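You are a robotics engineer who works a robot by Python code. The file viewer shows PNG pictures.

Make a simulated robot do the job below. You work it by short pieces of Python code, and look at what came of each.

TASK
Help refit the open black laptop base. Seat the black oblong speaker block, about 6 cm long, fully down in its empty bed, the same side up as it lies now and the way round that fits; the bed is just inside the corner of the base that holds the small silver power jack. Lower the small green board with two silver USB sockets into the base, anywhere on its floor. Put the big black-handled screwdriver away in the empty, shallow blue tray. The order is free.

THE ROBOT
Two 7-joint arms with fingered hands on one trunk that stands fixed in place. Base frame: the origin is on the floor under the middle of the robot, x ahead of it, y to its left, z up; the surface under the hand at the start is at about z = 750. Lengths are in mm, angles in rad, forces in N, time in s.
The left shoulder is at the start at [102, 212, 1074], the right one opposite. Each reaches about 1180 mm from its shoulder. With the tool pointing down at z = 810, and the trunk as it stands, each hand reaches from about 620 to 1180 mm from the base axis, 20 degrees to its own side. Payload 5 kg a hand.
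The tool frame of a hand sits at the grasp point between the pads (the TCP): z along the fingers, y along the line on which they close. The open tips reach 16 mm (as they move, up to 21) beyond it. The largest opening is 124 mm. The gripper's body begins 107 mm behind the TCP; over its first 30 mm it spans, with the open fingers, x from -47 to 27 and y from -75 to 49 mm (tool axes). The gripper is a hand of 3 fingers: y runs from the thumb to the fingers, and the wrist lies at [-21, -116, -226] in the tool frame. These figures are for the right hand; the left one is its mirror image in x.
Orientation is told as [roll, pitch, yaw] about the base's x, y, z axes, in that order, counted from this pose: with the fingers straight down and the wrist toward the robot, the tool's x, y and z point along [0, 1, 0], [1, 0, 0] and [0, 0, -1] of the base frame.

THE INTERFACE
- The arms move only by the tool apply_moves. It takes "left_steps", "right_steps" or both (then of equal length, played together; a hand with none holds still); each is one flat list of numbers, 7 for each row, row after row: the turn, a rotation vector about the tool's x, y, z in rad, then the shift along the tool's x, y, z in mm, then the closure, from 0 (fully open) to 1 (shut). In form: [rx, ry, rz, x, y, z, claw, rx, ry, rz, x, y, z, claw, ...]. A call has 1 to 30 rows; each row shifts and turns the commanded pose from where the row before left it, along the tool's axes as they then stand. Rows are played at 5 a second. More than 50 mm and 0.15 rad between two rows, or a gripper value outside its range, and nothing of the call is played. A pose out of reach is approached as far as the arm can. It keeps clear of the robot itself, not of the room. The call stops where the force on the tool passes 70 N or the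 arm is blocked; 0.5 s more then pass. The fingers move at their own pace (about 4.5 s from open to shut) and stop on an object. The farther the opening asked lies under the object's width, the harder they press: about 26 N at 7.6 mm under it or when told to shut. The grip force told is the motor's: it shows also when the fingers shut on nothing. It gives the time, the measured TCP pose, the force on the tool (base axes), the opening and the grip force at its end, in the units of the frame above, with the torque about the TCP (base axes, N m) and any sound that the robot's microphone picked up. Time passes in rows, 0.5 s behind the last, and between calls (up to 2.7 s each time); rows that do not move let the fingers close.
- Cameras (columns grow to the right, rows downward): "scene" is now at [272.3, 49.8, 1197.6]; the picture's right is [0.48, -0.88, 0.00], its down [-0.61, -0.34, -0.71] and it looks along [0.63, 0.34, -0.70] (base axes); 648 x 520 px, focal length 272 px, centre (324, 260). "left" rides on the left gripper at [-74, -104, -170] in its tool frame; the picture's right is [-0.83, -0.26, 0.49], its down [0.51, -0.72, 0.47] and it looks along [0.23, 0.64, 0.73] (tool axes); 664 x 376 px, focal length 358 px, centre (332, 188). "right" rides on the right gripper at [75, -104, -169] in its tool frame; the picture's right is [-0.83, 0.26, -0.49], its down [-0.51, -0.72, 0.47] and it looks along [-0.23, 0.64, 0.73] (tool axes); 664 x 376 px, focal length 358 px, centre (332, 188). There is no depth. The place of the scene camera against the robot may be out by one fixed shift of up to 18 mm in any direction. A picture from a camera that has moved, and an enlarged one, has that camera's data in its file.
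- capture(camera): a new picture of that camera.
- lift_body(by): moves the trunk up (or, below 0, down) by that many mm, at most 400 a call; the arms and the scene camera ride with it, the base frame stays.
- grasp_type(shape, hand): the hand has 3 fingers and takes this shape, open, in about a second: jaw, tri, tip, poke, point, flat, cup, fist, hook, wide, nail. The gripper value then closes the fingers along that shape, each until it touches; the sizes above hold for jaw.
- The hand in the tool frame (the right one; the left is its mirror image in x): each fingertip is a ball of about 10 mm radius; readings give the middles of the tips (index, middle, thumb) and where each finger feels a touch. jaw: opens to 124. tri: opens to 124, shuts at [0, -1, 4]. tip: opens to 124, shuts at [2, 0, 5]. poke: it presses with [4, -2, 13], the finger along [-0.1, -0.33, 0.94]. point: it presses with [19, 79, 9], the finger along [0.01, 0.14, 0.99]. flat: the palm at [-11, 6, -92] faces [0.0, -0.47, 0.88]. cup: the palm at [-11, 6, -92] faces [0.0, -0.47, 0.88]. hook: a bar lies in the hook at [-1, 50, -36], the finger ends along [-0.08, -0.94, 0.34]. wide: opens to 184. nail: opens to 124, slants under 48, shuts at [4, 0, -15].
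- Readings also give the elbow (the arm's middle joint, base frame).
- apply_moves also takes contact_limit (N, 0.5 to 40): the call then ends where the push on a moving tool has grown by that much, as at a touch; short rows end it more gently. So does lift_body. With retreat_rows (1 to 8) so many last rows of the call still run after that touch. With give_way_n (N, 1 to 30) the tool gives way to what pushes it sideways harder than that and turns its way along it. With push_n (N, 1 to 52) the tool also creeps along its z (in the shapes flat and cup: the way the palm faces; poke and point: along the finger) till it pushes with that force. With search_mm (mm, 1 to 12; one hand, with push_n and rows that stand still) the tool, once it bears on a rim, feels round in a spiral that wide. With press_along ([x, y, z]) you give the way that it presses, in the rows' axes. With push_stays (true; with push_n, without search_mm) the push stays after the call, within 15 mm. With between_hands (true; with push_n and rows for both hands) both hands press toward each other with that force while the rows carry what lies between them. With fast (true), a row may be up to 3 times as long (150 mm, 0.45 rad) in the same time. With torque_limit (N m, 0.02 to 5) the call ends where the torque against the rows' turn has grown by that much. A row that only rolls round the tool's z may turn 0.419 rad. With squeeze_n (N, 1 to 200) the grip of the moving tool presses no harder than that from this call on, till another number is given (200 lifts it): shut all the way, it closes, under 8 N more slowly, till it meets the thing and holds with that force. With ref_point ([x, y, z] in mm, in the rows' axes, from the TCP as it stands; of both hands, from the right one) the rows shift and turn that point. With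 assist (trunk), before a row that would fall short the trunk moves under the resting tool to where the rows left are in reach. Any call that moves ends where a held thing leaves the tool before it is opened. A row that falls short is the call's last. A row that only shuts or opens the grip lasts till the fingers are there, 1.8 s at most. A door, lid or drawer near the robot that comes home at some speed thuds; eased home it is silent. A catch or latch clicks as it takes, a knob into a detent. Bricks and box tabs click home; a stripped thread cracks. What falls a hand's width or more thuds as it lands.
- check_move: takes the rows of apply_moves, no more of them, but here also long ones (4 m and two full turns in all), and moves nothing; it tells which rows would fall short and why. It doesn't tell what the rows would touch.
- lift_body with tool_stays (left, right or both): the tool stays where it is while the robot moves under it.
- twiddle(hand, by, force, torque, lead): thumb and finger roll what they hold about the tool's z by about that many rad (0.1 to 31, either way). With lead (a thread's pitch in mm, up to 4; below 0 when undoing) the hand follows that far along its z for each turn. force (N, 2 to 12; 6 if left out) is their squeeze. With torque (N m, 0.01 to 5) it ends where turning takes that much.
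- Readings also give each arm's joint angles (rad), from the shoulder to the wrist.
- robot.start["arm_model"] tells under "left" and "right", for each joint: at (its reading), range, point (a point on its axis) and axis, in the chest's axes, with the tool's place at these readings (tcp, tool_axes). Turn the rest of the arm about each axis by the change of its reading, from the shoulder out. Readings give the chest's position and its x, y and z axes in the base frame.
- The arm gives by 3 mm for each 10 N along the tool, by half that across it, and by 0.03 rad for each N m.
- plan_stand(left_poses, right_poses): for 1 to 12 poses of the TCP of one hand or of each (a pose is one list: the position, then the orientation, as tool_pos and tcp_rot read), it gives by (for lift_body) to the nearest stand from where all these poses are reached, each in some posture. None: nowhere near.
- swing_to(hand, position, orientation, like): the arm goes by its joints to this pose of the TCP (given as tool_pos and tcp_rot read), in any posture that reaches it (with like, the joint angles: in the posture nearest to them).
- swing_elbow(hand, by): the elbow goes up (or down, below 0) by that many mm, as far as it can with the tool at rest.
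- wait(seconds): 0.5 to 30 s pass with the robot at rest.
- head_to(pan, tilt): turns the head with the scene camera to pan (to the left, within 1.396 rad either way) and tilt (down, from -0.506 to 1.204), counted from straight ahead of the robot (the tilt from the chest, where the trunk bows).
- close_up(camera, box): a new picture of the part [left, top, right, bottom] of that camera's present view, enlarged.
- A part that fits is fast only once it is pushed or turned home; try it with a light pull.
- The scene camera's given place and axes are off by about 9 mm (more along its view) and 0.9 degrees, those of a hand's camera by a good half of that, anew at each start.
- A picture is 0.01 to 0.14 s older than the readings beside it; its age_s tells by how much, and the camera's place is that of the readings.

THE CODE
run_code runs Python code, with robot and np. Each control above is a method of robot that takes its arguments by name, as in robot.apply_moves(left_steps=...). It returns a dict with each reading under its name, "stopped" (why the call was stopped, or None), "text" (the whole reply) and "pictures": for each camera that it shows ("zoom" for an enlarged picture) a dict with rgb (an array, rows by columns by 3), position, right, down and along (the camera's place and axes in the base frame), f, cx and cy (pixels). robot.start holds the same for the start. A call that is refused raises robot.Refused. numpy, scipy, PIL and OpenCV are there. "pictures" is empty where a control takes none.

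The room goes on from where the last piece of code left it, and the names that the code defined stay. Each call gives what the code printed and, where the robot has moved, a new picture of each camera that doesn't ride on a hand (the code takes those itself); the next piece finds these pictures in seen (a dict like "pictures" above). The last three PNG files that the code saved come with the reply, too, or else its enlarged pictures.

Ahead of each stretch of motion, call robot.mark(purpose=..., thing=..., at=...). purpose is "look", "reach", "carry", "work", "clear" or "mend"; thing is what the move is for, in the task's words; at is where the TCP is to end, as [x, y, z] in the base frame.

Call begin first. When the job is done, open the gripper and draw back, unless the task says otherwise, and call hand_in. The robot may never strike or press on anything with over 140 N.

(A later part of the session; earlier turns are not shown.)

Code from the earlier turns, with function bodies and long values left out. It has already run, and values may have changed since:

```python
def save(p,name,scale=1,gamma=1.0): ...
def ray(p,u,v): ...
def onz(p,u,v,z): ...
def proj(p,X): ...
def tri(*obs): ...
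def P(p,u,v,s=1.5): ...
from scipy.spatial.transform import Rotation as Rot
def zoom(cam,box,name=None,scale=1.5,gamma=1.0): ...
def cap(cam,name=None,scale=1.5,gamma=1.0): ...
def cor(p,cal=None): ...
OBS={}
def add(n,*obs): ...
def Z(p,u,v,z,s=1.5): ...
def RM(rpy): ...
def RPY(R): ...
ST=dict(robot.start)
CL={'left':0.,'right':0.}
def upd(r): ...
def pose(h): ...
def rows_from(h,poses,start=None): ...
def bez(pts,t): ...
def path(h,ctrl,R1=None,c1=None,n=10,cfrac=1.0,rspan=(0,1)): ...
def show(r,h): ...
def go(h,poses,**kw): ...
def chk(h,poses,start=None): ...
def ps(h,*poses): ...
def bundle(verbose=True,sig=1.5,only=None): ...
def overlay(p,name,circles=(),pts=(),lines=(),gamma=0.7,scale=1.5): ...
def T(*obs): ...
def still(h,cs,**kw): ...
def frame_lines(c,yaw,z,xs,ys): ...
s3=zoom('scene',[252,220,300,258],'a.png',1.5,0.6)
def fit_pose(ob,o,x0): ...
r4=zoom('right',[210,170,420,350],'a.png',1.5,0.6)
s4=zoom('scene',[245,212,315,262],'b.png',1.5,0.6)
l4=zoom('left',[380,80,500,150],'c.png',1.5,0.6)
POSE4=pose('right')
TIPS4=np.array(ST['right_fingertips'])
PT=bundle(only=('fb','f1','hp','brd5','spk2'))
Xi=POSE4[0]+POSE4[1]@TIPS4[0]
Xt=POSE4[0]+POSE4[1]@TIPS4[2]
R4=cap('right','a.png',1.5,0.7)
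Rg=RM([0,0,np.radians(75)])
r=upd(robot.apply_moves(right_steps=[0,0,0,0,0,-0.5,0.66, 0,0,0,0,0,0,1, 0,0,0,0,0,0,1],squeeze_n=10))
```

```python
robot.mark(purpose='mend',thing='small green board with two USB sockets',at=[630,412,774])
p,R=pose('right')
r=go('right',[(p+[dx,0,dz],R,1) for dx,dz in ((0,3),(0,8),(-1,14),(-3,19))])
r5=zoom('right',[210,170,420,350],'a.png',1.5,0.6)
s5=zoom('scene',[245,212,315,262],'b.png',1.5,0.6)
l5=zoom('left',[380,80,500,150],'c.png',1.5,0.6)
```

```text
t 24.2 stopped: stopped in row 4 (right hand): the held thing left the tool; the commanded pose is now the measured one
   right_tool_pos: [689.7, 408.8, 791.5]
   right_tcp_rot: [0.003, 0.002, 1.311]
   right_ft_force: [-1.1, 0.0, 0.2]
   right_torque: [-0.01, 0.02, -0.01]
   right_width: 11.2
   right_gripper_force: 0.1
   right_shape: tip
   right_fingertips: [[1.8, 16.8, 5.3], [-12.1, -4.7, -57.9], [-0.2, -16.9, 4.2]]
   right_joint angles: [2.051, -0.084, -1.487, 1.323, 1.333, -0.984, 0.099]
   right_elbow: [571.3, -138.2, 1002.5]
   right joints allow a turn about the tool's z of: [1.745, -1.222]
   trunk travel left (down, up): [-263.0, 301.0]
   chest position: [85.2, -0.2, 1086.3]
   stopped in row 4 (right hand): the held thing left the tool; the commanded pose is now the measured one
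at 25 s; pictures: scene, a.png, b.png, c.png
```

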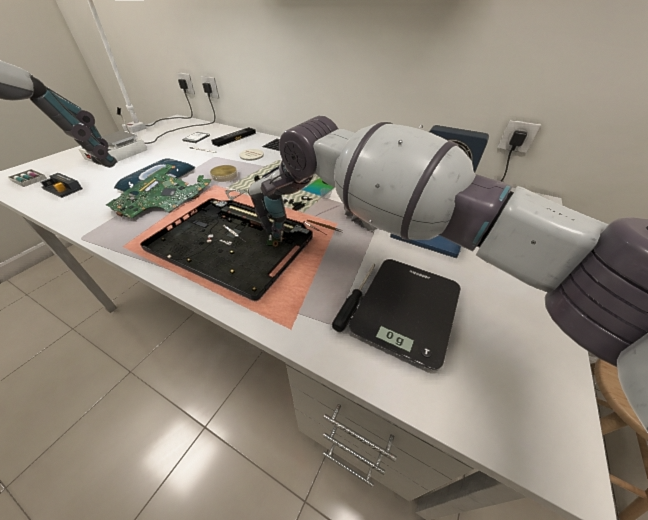

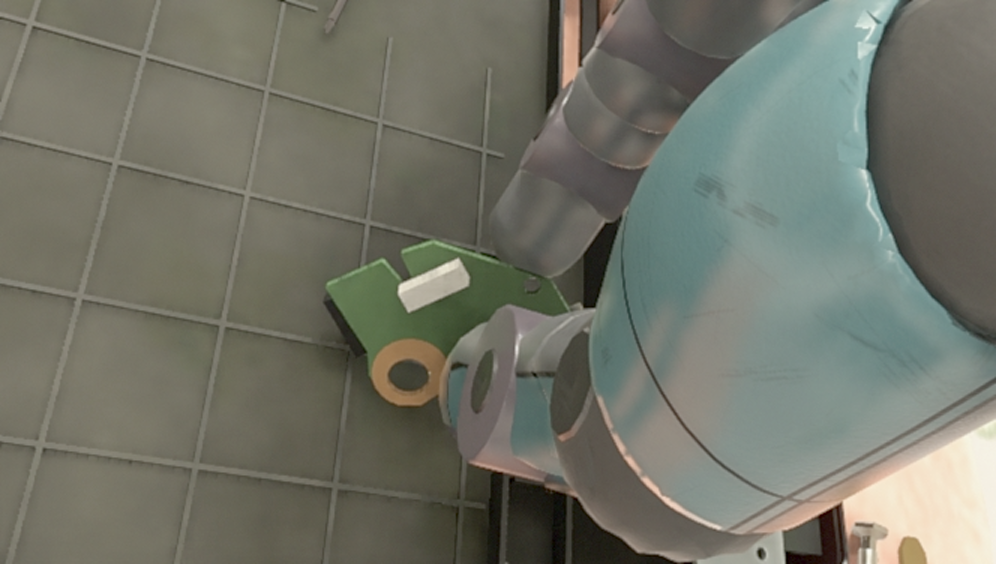

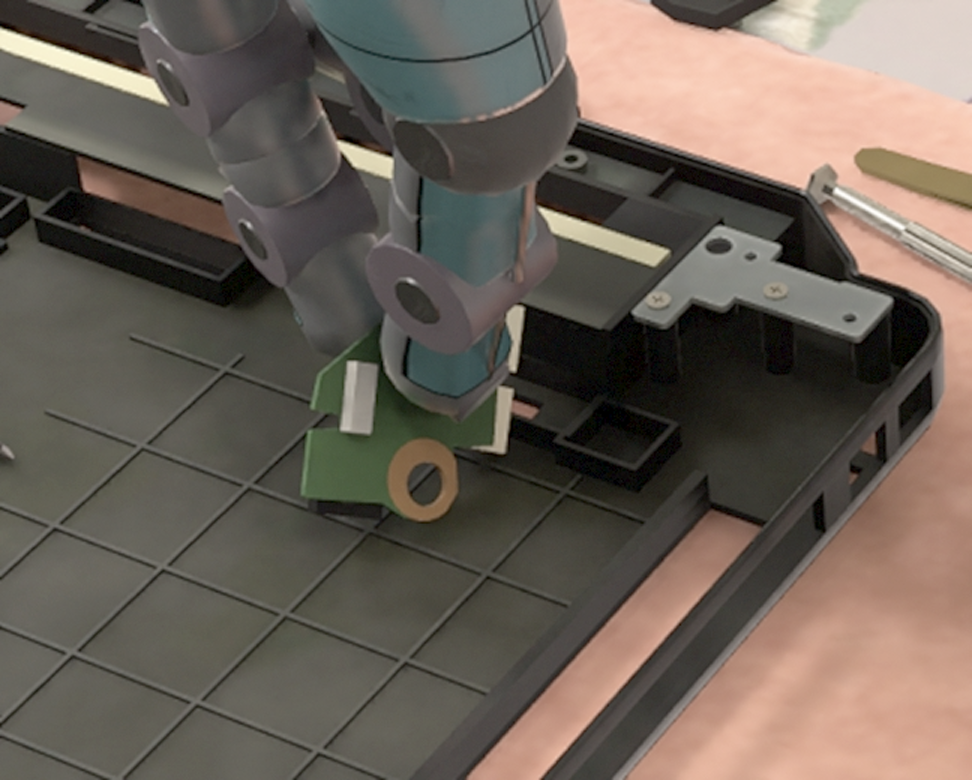

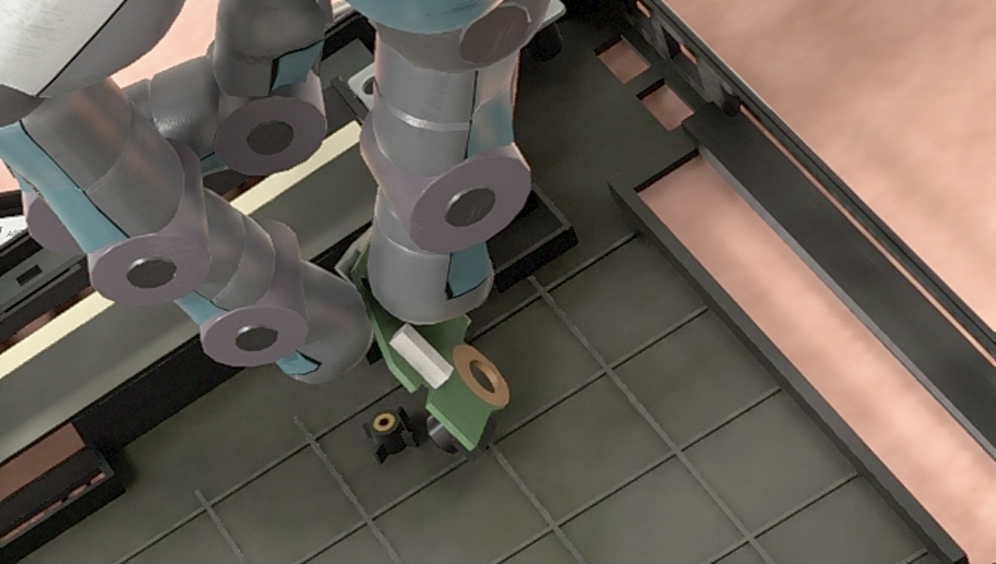

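```python
POSE5=pose('right'); TIPS5=np.array(ST['right_fingertips'])
Xi=POSE5[0]+POSE5[1]@TIPS5[0]; Xt=POSE5[0]+POSE5[1]@TIPS5[2]; print(Xi,Xt)
F4={k:PT['fb_'+k] for k in ('hole','ring','e','a','b','pcb','u4')}
F4['c']=T((s4,299,432),(r4,401,255),(l4,354,450))[0]
F4['u1']=T((s3,634,253),(l4,366,241))[0]
F4['u4t']=T((s3,621,444),(l4,488,300))[0]
F4['pcb1']=T((s3,594,251),(l4,353,259),(r4,576,378))[0]
print(F4)
ob=[(F4['hole'],r5,531,285),(F4['b'],r5,433,241),(F4['b'],s5,319,374),(F4['c'],s5,311,407),(F4['c'],r5,401,252),(F4['c'],l5,413,391),(F4['e'],s5,304,495),(F4['e'],r5,326,285),(F4['e'],l5,474,450),(F4['ring'],s5,425,482),(F4['ring'],r5,408,375),(F4['ring'],l5,483,378),(F4['u4'],s5,504,453),(F4['u1'],s5,523,308),(F4['pcb'],s5,493,446)]
o=np.array([685,410,768.])
x,e=fit_pose(ob,o,np.r_[0.5,-0.3,0,o+[0,0,6]]); RB=Rot.from_rotvec(x[:3]); print(x,e)
F5={n:RB.apply(F4[n]-o)+x[3:] for n in F4}
for n in F5: print(n,F5[n].round(1),'tool',(POSE5[1].T@(F5[n]-POSE5[0])).round(1))
Pp=np.array([F5[k] for k in ('hole','e','a','b','pcb','c','pcb1')]); nrm=np.linalg.svd(Pp-Pp.mean(0))[2][2]; nrm*=np.sign(nrm[2]); print('normal',nrm,POSE5[1].T@nrm,(Xi-Pp.mean(0))@nrm,(Xt-Pp.mean(0))@nrm)
l5b=zoom('left',[405,100,455,142],'a.png',1.5,0.5)
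r5b=zoom('right',[240,225,380,315],'b.png',1.5,0.5)
s5b=zoom('scene',[260,228,290,252],'c.png',1.5,0.5)
```

```text
[692.258 425.492 786.172] [685.538 392.411 787.333]
{'hole': array([699.497, 420.662, 770.298]), 'ring': array([677.568, 400.317, 767.47 ]), 'e': array([661.941, 418.564, 765.173]), 'a': array([702.575, 421.401, 771.443]), 'b': array([681.625, 428.574, 766.963]), 'pcb': array([690.722, 393.21 , 769.32 ]), 'u4': array([692.322, 389.945, 768.098]), 'c': array([675.407, 426.089, 766.193]), 'u1': array([715.376, 402.177, 771.791]), 'u4t': array([692.814, 389.443, 762.717]), 'pcb1': array([712.705, 406.086, 772.297])}
[  0.938  -0.216   0.266 679.726 404.618 774.205] [[0.4, 1.7], [1.1, 1.1], [-1.0, -0.6], [-0.8, 0.3], [0.3, 0.7], [-1.0, 1.0], [-0.2, 0.3], [-0.3, 0.5], [0.0, -0.3], [0.0, 0.2], [-0.8, 0.1], [0.3, -0.3], [-0.1, -0.5], [-0.9, -0.5], [-0.5, -0.1]]
hole [689.9 410.6 788. ] tool [0.3 1.8 3.5]
ring [675.8 398.6 764.3] tool [ 10.7 -13.4  27.3]
e [655.4 408.7 772.3] tool [33.1 -8.8 19.3]
a [692.5 410.5 790.1] tool [-2.3  2.4  1.4]
b [670.7 415.5 786.8] tool [20.   1.6  4.8]
pcb [690.4 394.8 763.8] tool [ -4.3 -13.3  27.7]
u4 [693.  394.2 761.1] tool [ -7.  -13.2  30.4]
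c [665.7 413.9 782.6] tool [24.5 -1.2  9. ]
u1 [710.7 401.1 779.4] tool [-22.3  -2.   12. ]
u4t [694.  398.4 757.8] tool [-6.9 -8.9 33.7]
pcb1 [706.9 402.5 781.9] tool [-18.3  -1.6   9.6]
normal [-0.213 -0.816  0.537] [-0.003 -0.845 -0.535] -13.568070039326551 15.492076935704333
at 25 s; pictures: a.png, b.png, c.png
```

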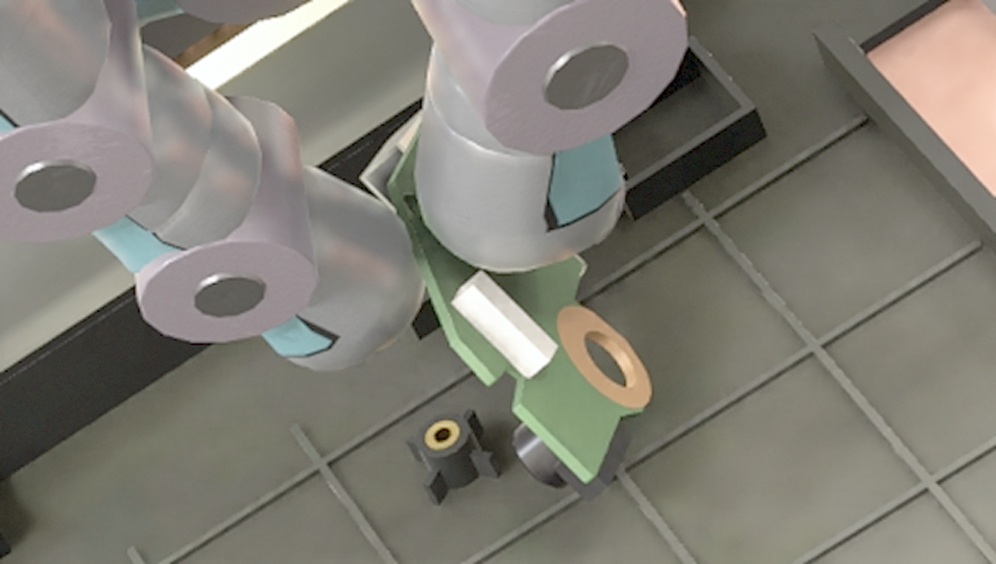

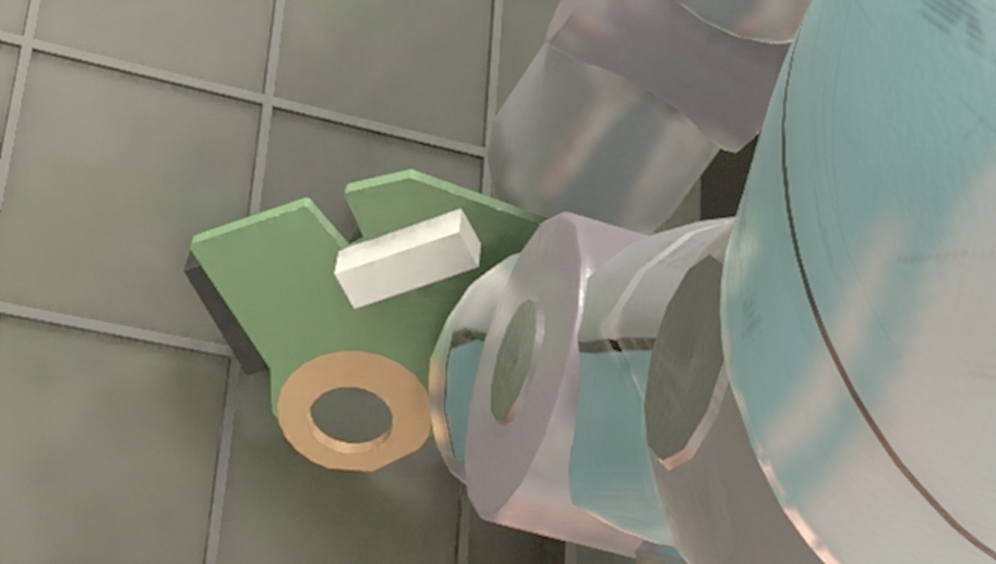

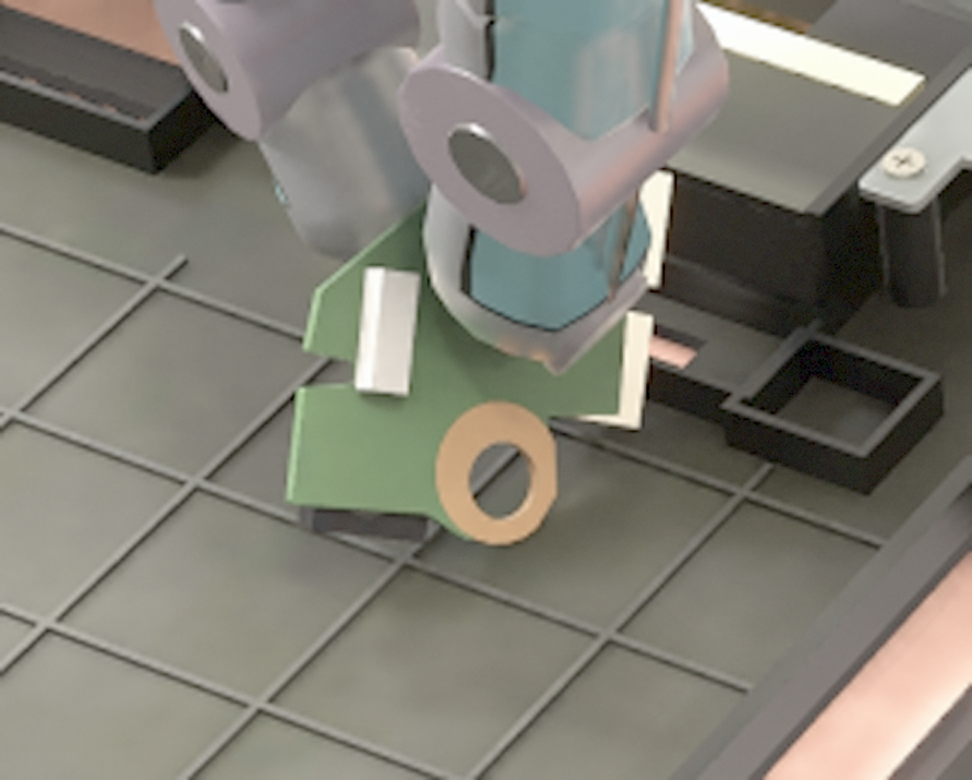

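```python
p,R=pose('right')
def tool(X,PO): return PO[1].T@(np.array(X)-PO[0])
print('knuckle cap',tool(T((s5,417,300),(l5,470,206),(r5,480,382))[0],POSE5),'prox cap',tool(T((s5,420,152),(r5,570,405))[0],POSE5))
print('index dip cap',T((s5,252,237),(l5,256,337)),tool(T((s5,252,237),(l5,256,337))[0],POSE5),'pip',tool(T((s5,170,110),(l5,151,272))[0],POSE5))
G=p+R@np.array([4,-2.2,9.5]); PIN=np.array([1.5,0,5.])
def RX(a): return Rot.from_rotvec([np.radians(a),0,0]).as_matrix()
Rt=R@RX(28); tgt=G-Rt@PIN; print(G,tgt,RPY(Rt))
pp=path('right',[tgt],Rt,1-13/124,n=6); pp=[(a,b,1-13/124) for a,b,c in pp]
chk('right',pp)
chk('right',pp+[(tgt+[0,0,25],Rt,1),(np.array([628,430,790.]),R@RX(-30),1),(np.array([622,405,785.]),R@RX(-30),1)])
```

```text
knuckle cap [ 13.313 -25.037 -19.665] prox cap [ 22.99  -47.512 -68.116]
index dip cap (array([678.603, 431.813, 804.274]), [0.26, 0.26]) [ 16.675  19.364 -12.763] pip [ 20.692  29.132 -39.14 ]
[685.237 407.69  782.016] [687.304 409.579 786.422] [0.003 0.491 1.313]
every row is in reach
right fingertips at the last pose, as now bent (base frame): [[687.0, 417.0, 776.0], [705.0, 429.0, 839.0], [685.0, 399.0, 789.0]]
every row is in reach
right fingertips at the last pose, as now bent (base frame): [[623.0, 418.0, 786.0], [626.0, 371.0, 833.0], [620.0, 398.0, 777.0]]
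at 25 s; pictures: scene
```

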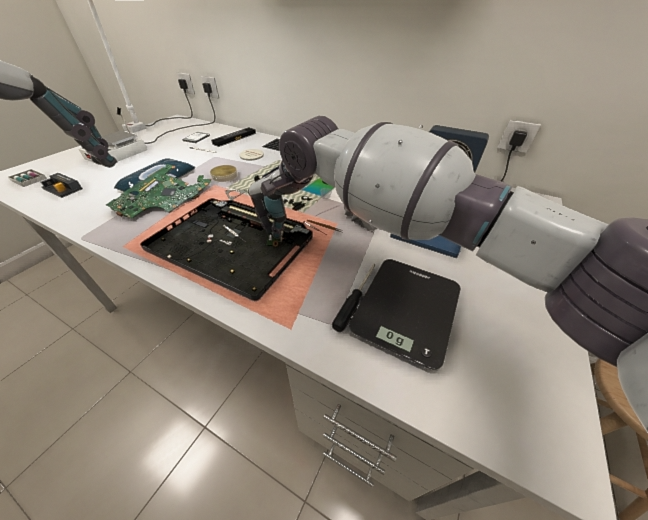

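```python
robot.mark(purpose='mend',thing='small green board with two USB sockets',at=[float(v) for v in tgt])
pp=[(a,b,1-14.5/124) for a,b,c in pp]
r=go('right',pp,squeeze_n=6)
l5b=zoom('left',[405,100,455,142],'a.png',1.5,0.5)
r5b=zoom('right',[240,225,380,315],'b.png',1.5,0.5)
s5b=zoom('scene',[260,228,290,252],'c.png',1.5,0.5)
```

```text
t 26.7 stopped: None
   right_tool_pos: [688.6, 408.9, 786.6]
   right_tcp_rot: [-0.001, 0.493, 1.307]
   right_ft_force: [0.9, 0.9, -0.5]
   right_torque: [0.02, 0.03, -0.01]
   right_width: 13.1
   right_gripper_force: 0.0
   right_shape: tip
   right_fingertips: [[2.3, 16.6, 5.4], [-12.4, -3.3, -56.4], [0.4, -18.3, 3.6]]
   right_joint angles: [2.142, -0.389, -1.543, 0.845, 1.497, -1.414, -0.077]
   right_elbow: [532.2, 4.4, 1045.6]
   right joints allow a turn about the tool's z of: [0.698, 0.0]
   trunk travel left (down, up): [-263.0, 301.0]
   chest position: [85.3, -0.4, 1086.3]
at 27 s; pictures: scene, a.png, b.png, c.png
```

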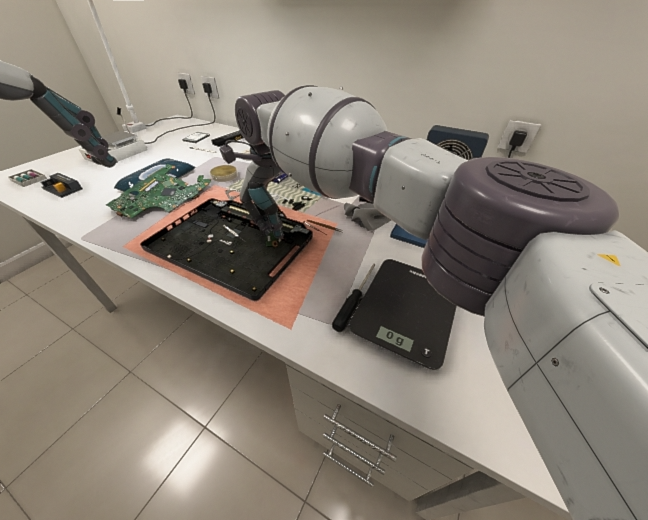

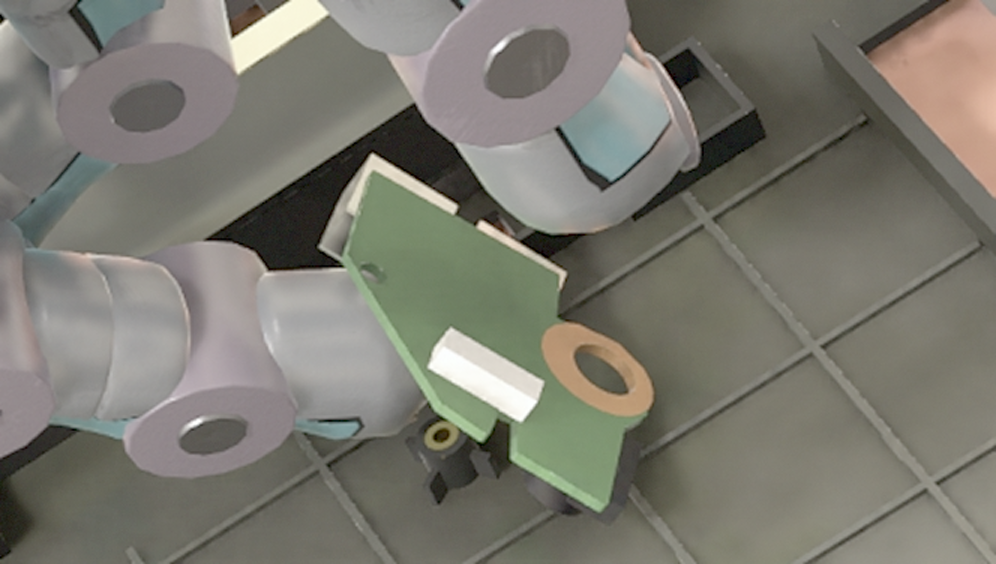

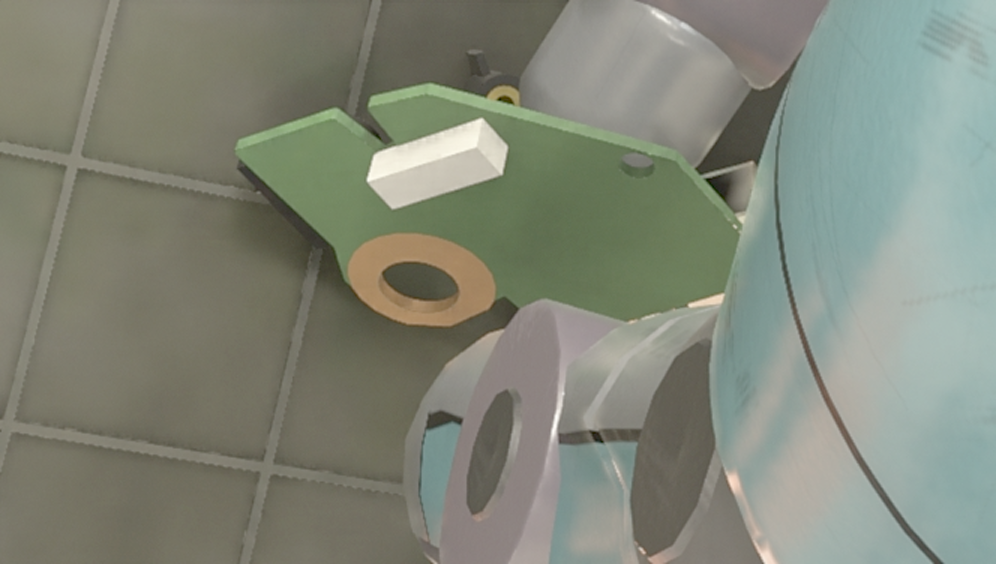

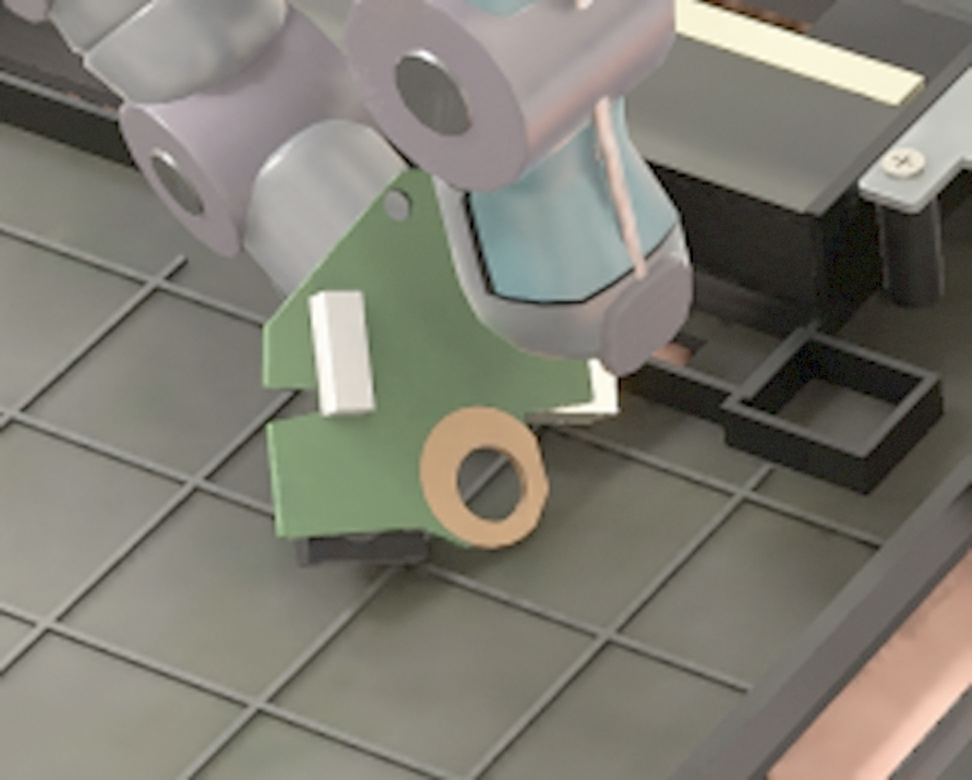

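```python
r=still('right',[1,1,1],squeeze_n=8)
l5b=zoom('left',[405,100,455,142],'a.png',1.5,0.5)
r5b=zoom('right',[240,225,380,315],'b.png',1.5,0.5)
s5b=zoom('scene',[260,228,290,252],'c.png',1.5,0.5)
```

```text
t 29.0 stopped: None
   right_tool_pos: [688.5, 409.0, 786.9]
   right_tcp_rot: [-0.001, 0.493, 1.307]
   right_ft_force: [0.0, -0.8, -0.9]
   right_mean force: [0.17, -0.12, 0.14]
   right_torque: [0.0, -0.04, 0.02]
   right_width: 0.0
   right_gripper_force: 7.7
   right_shape: tip
   right_fingertips: [[3.6, 8.8, 4.4], [-11.7, -4.2, -70.8], [0.8, -8.7, 2.7]]
   right_touch: [[1.4, 2.6, 3.8], -, [1.6, -0.5, 4.1]]
   right_joint angles: [2.142, -0.389, -1.543, 0.845, 1.496, -1.415, -0.077]
   right_elbow: [532.2, 4.4, 1045.6]
   right joints allow a turn about the tool's z of: [0.698, 0.0]
   trunk travel left (down, up): [-263.0, 301.0]
   chest position: [85.2, -0.3, 1086.3]
at 29 s; pictures: scene, a.png, b.png, c.png
```

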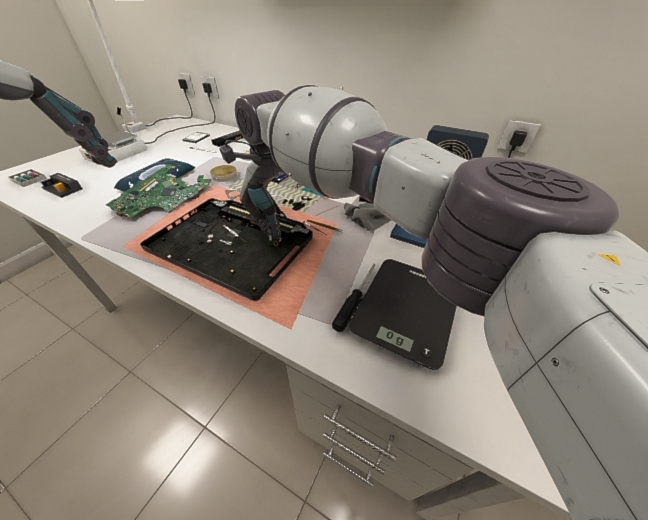

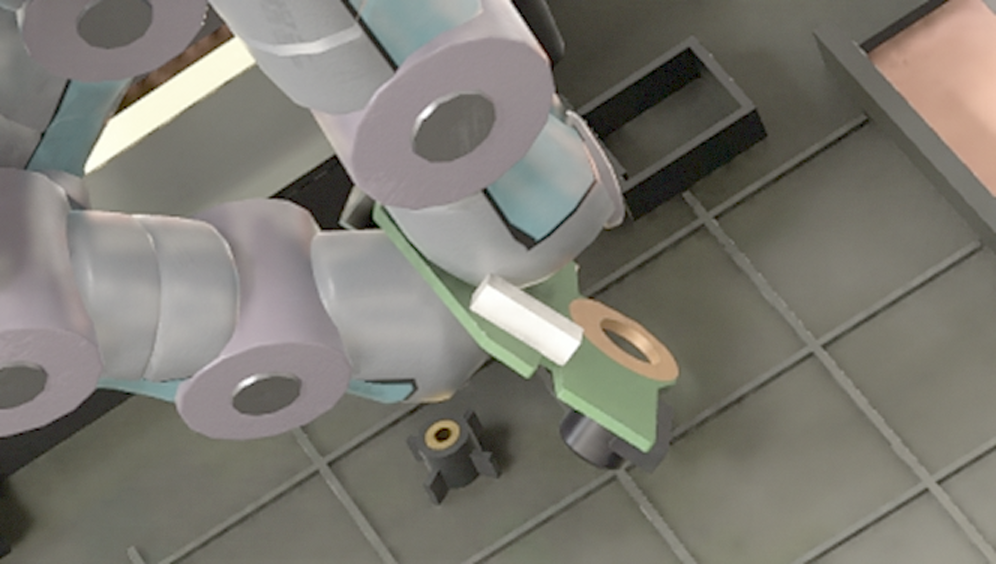

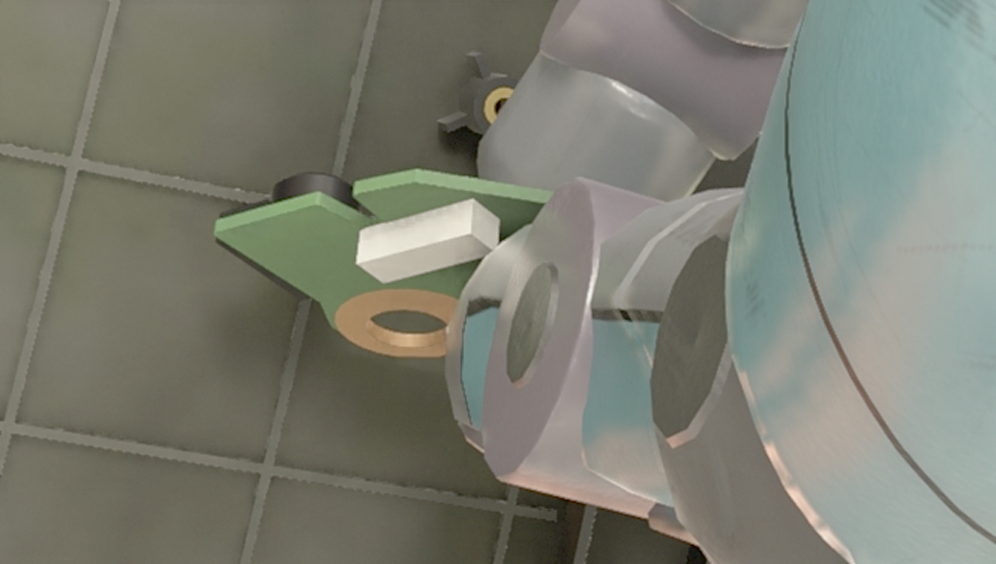

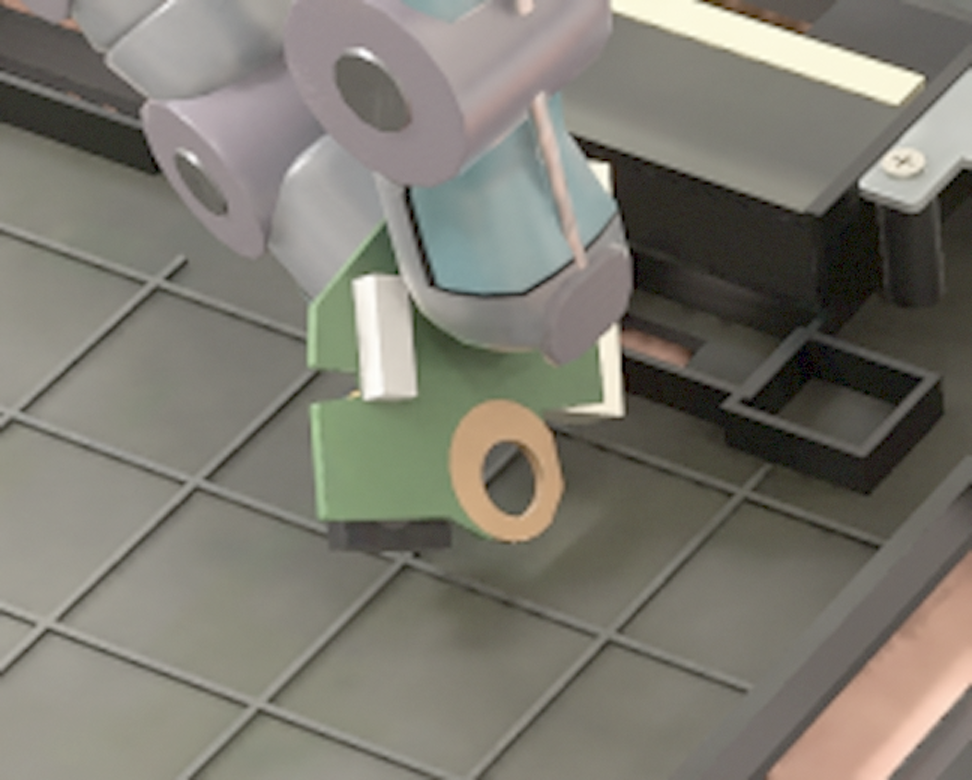

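```python
robot.mark(purpose='carry',thing='small green board with two USB sockets',at=[624,428,789])
Rl=RM([0,np.radians(-32),np.radians(75)])
pp=path('right',[(688,409,835),(640,424,835),(624,428,798)],Rl,1,n=15,rspan=(0.08,0.97))
chk('right',pp)
r=go('right',pp)
POSE6=pose('right'); TIPS6=np.array(ST['right_fingertips'])
def zat(cam,X,w,name=None,gamma=0.55):
    full=cap(cam); uv=proj(cor(full),X); H,W=full['rgb'].shape[:2]; h=w*H/W
    l=min(max(0,uv[0]-w/2),W-w); t=min(max(0,uv[1]-h/2),H-h)
    return zoom(cam,[l,t,l+w,t+h],name,1.5,gamma)
X=POSE6[0]+[0,5,-18]
l6=zat('left',X,90,'a.png'); r6=zat('right',X,160,'b.png'); s6=zat('scene',X,45,'c.png')
```

```text
every row is in reach
right fingertips at the last pose, as now bent (base frame): [[622.0, 440.0, 799.0], [625.0, 386.0, 856.0], [622.0, 424.0, 792.0]]
t 32.4 stopped: None
   right_tool_pos: [623.6, 427.7, 798.4]
   right_tcp_rot: [0.005, -0.558, 1.312]
   right_ft_force: [0.2, -0.2, -0.2]
   right_torque: [0.02, 0.0, -0.02]
   right_width: 0.0
   right_gripper_force: 7.5
   right_shape: tip
   right_fingertips: [[3.6, 8.8, 4.4], [-11.9, -2.3, -71.3], [0.8, -8.7, 2.7]]
   right_touch: [[2.3, 1.8, 3.9], -, [1.7, 1.5, 4.5]]
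   right_joint angles: [1.827, 0.108, -1.471, 1.696, 0.745, -0.518, 0.489]
   right_elbow: [546.3, -228.4, 895.3]
   right joints allow a turn about the tool's z of: [2.094, -0.175]
   trunk travel left (down, up): [-263.0, 301.0]
   chest position: [85.1, -0.2, 1086.3]
at 32 s; pictures: scene, a.png, b.png, c.png
```

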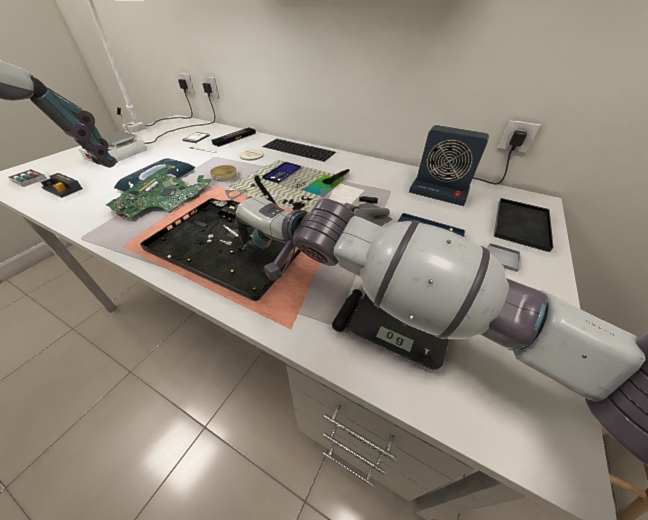

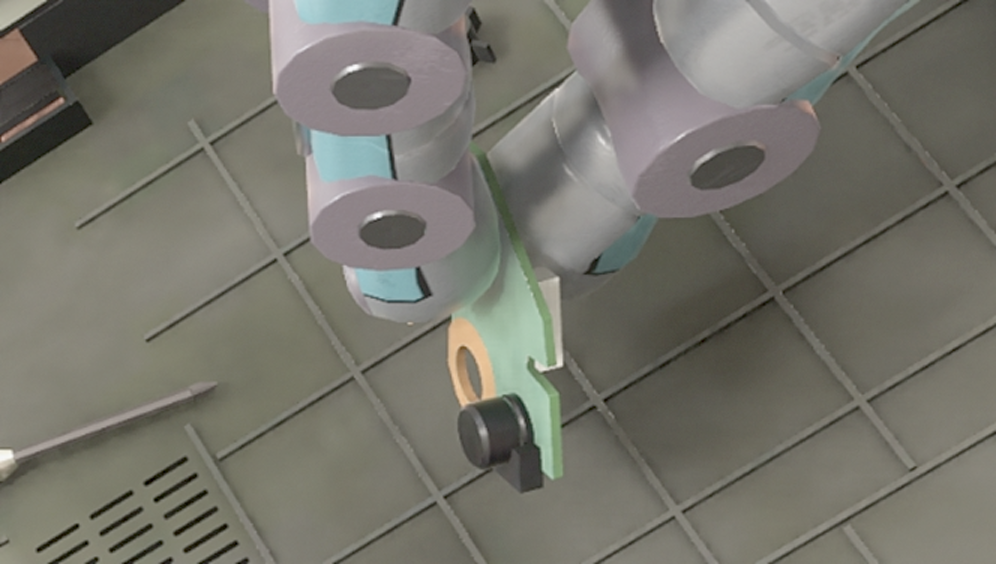

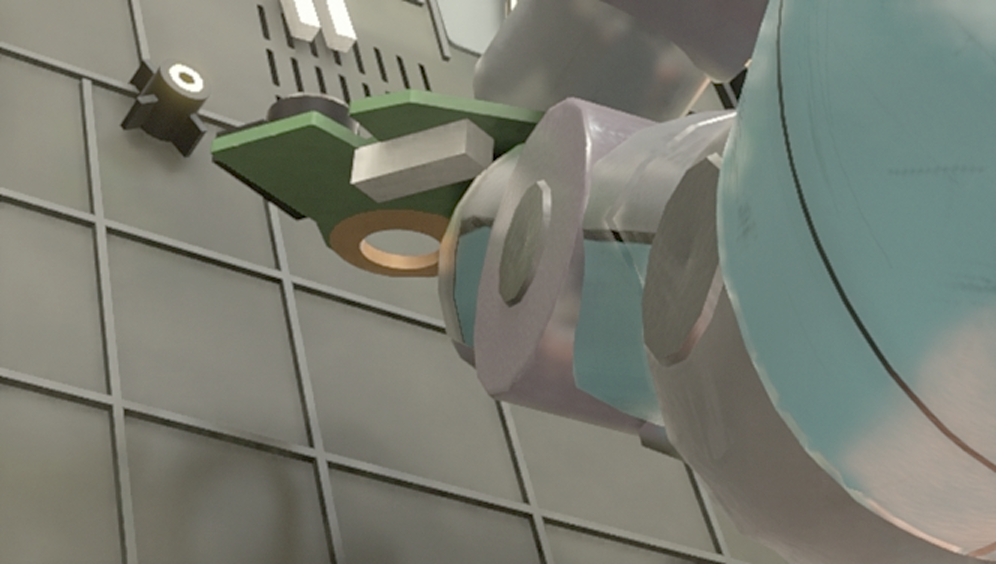

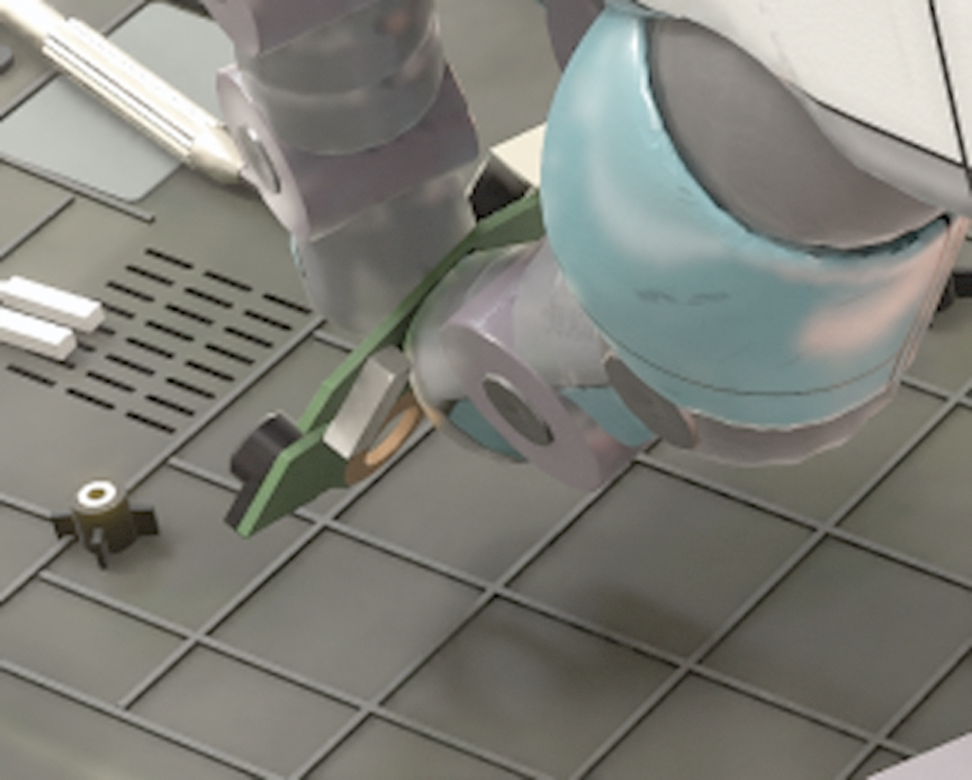

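```python
p,R=pose('right')
print('ring centre',T((l6,472,368),(r6,400,243)))
r=go('right',[(np.array([p[0],p[1],z]),R,1) for z in (796,793.5,791.5,790,789,788,787,786,785,784)],contact_limit=1.5)
X=pose('right')[0]+[0,5,-18]
l6=zat('left',X,90,'a.png'); r6=zat('right',X,160,'b.png'); s6=zat('scene',X,45,'c.png')
```

```text
ring centre (array([617.67 , 441.101, 775.105]), [0.13, 0.13])
t 34.9 stopped: stopped in row 10 (right hand): the force on the tool changed by as much as was asked; the commanded pose now lies on the row's line, as far along as the tool got
   right_tool_pos: [623.2, 429.0, 786.9]
   right_tcp_rot: [0.005, -0.558, 1.312]
   right_ft_force: [-0.3, -0.7, -0.1]
   right_torque: [-0.01, 0.0, -0.02]
   right_width: 0.0
   right_gripper_force: 7.5
   right_shape: tip
   right_fingertips: [[3.6, 8.8, 4.4], [-11.9, -2.3, -71.3], [0.8, -8.7, 2.7]]
   right_touch: [[2.1, 1.4, 3.7], -, [2.2, 1.6, 3.5]]
   right_joint angles: [1.81, 0.108, -1.477, 1.688, 0.733, -0.51, 0.482]
   right_elbow: [540.1, -225.5, 889.3]
   right joints allow a turn about the tool's z of: [2.094, -0.349]
   trunk travel left (down, up): [-263.0, 301.0]
   chest position: [85.2, -0.3, 1086.3]
   stopped in row 10 (right hand): the force on the tool changed by as much as was asked; the commanded pose now lies on the row's line, as far along as the tool got
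at 35 s; pictures: scene, a.png, b.png, c.png
```

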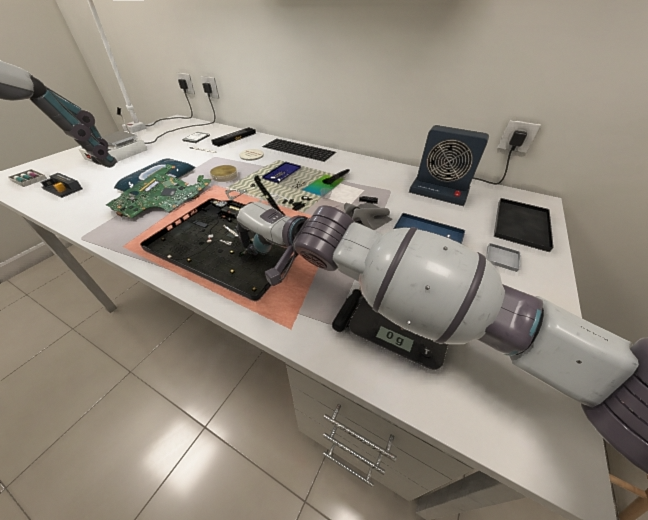

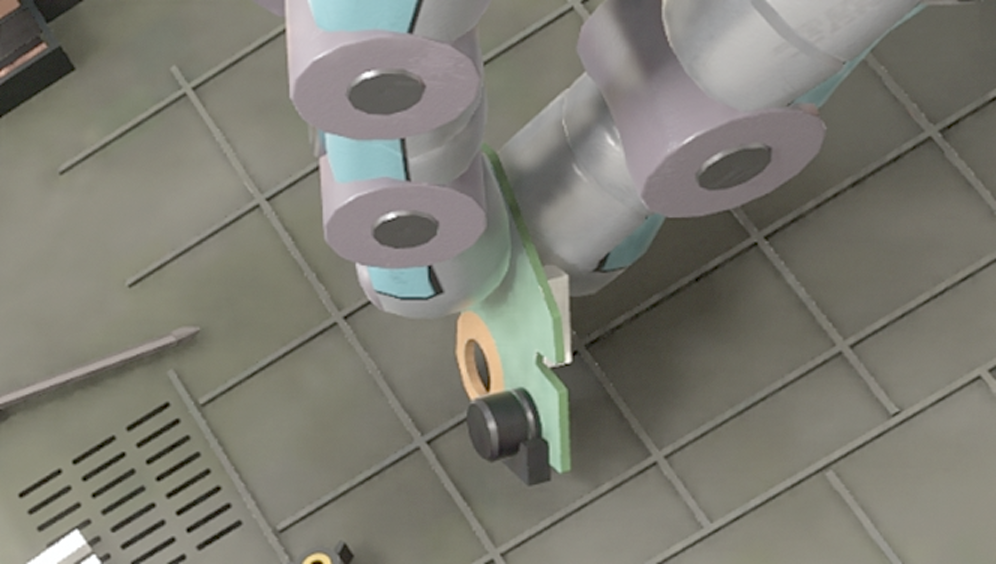

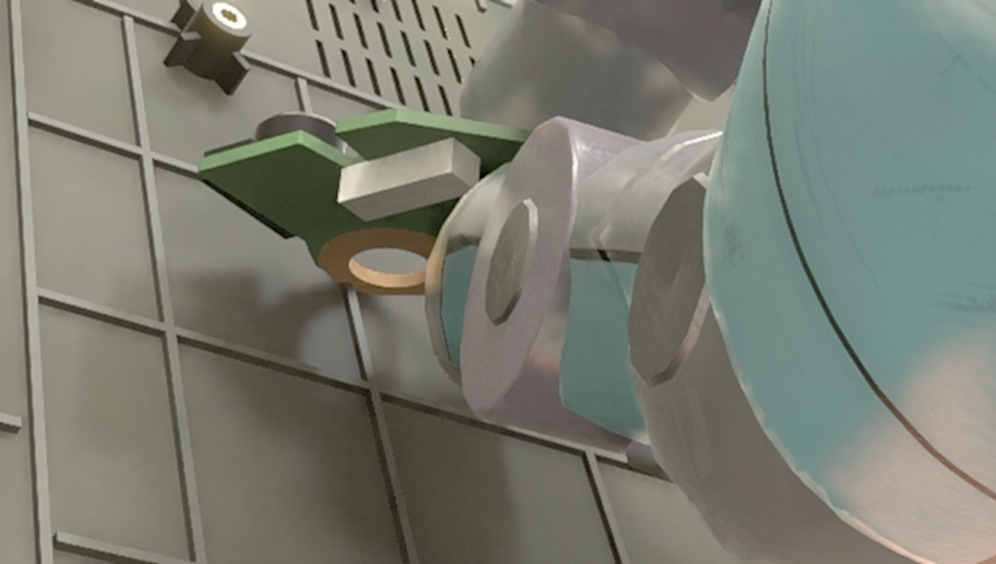

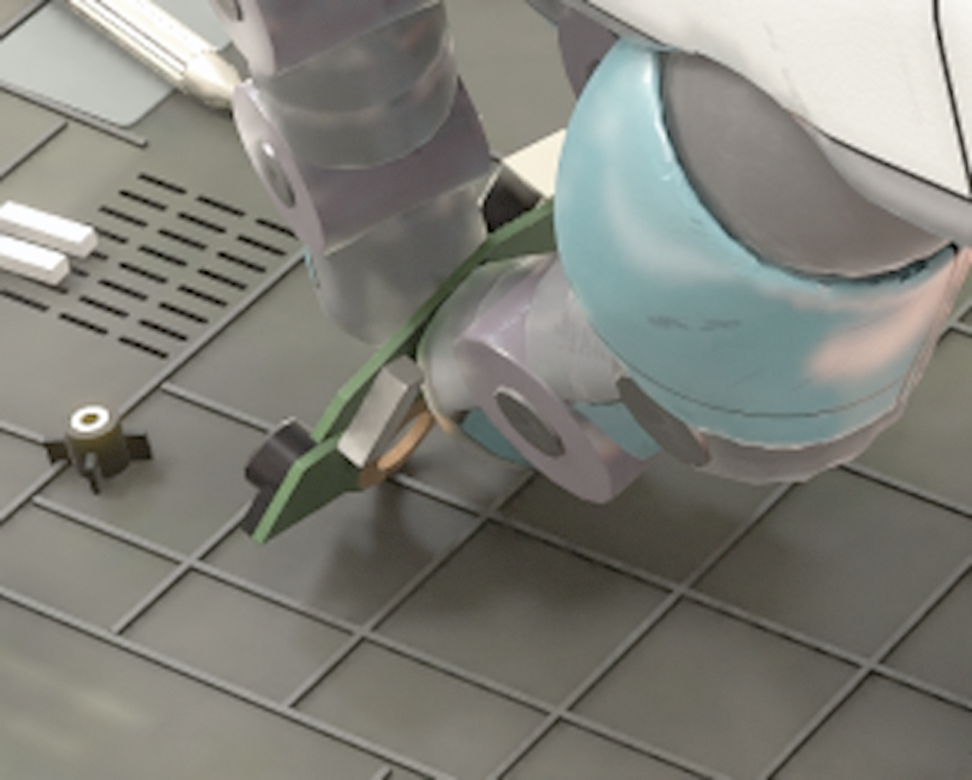

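```python
p,R=pose('right'); d=-np.array([0.257,0.966,0])
robot.mark(purpose='clear',thing='small green board with two USB sockets',at=[float(v) for v in p+27*d])
seq=[(0,13),(0,17),(1,20),(3,20),(6,20),(9,20),(12,20),(15,20),(18,20),(21,20),(24,20),(27,20)]
r=go('right',[(p+d*s+[0,0,0.3],R,1-w/124) for s,w in seq])
X=[620,425,765]
l6=zat('left',X,90,'a.png'); r6=zat('right',X,200,'b.png'); s6=zat('scene',X,55,'c.png')
```

```text
t 38.8 stopped: None
   right_tool_pos: [616.4, 402.5, 788.1]
   right_tcp_rot: [0.003, -0.558, 1.312]
   right_ft_force: [-0.2, 0.4, -0.6]
   right_torque: [0.02, -0.03, 0.0]
   right_width: 20.8
   right_gripper_force: 0.0
   right_shape: tip
   right_fingertips: [[2.1, 20.2, 4.4], [-12.1, -4.3, -56.8], [0.1, -21.2, 2.7]]
   right_joint angles: [1.799, 0.162, -1.466, 1.754, 0.726, -0.522, 0.485]
   right_elbow: [540.1, -254.8, 888.5]
   right joints allow a turn about the tool's z of: [2.094, -0.349]
   trunk travel left (down, up): [-263.0, 301.0]
   chest position: [85.2, -0.3, 1086.3]
at 39 s; pictures: scene, a.png, b.png, c.png
```

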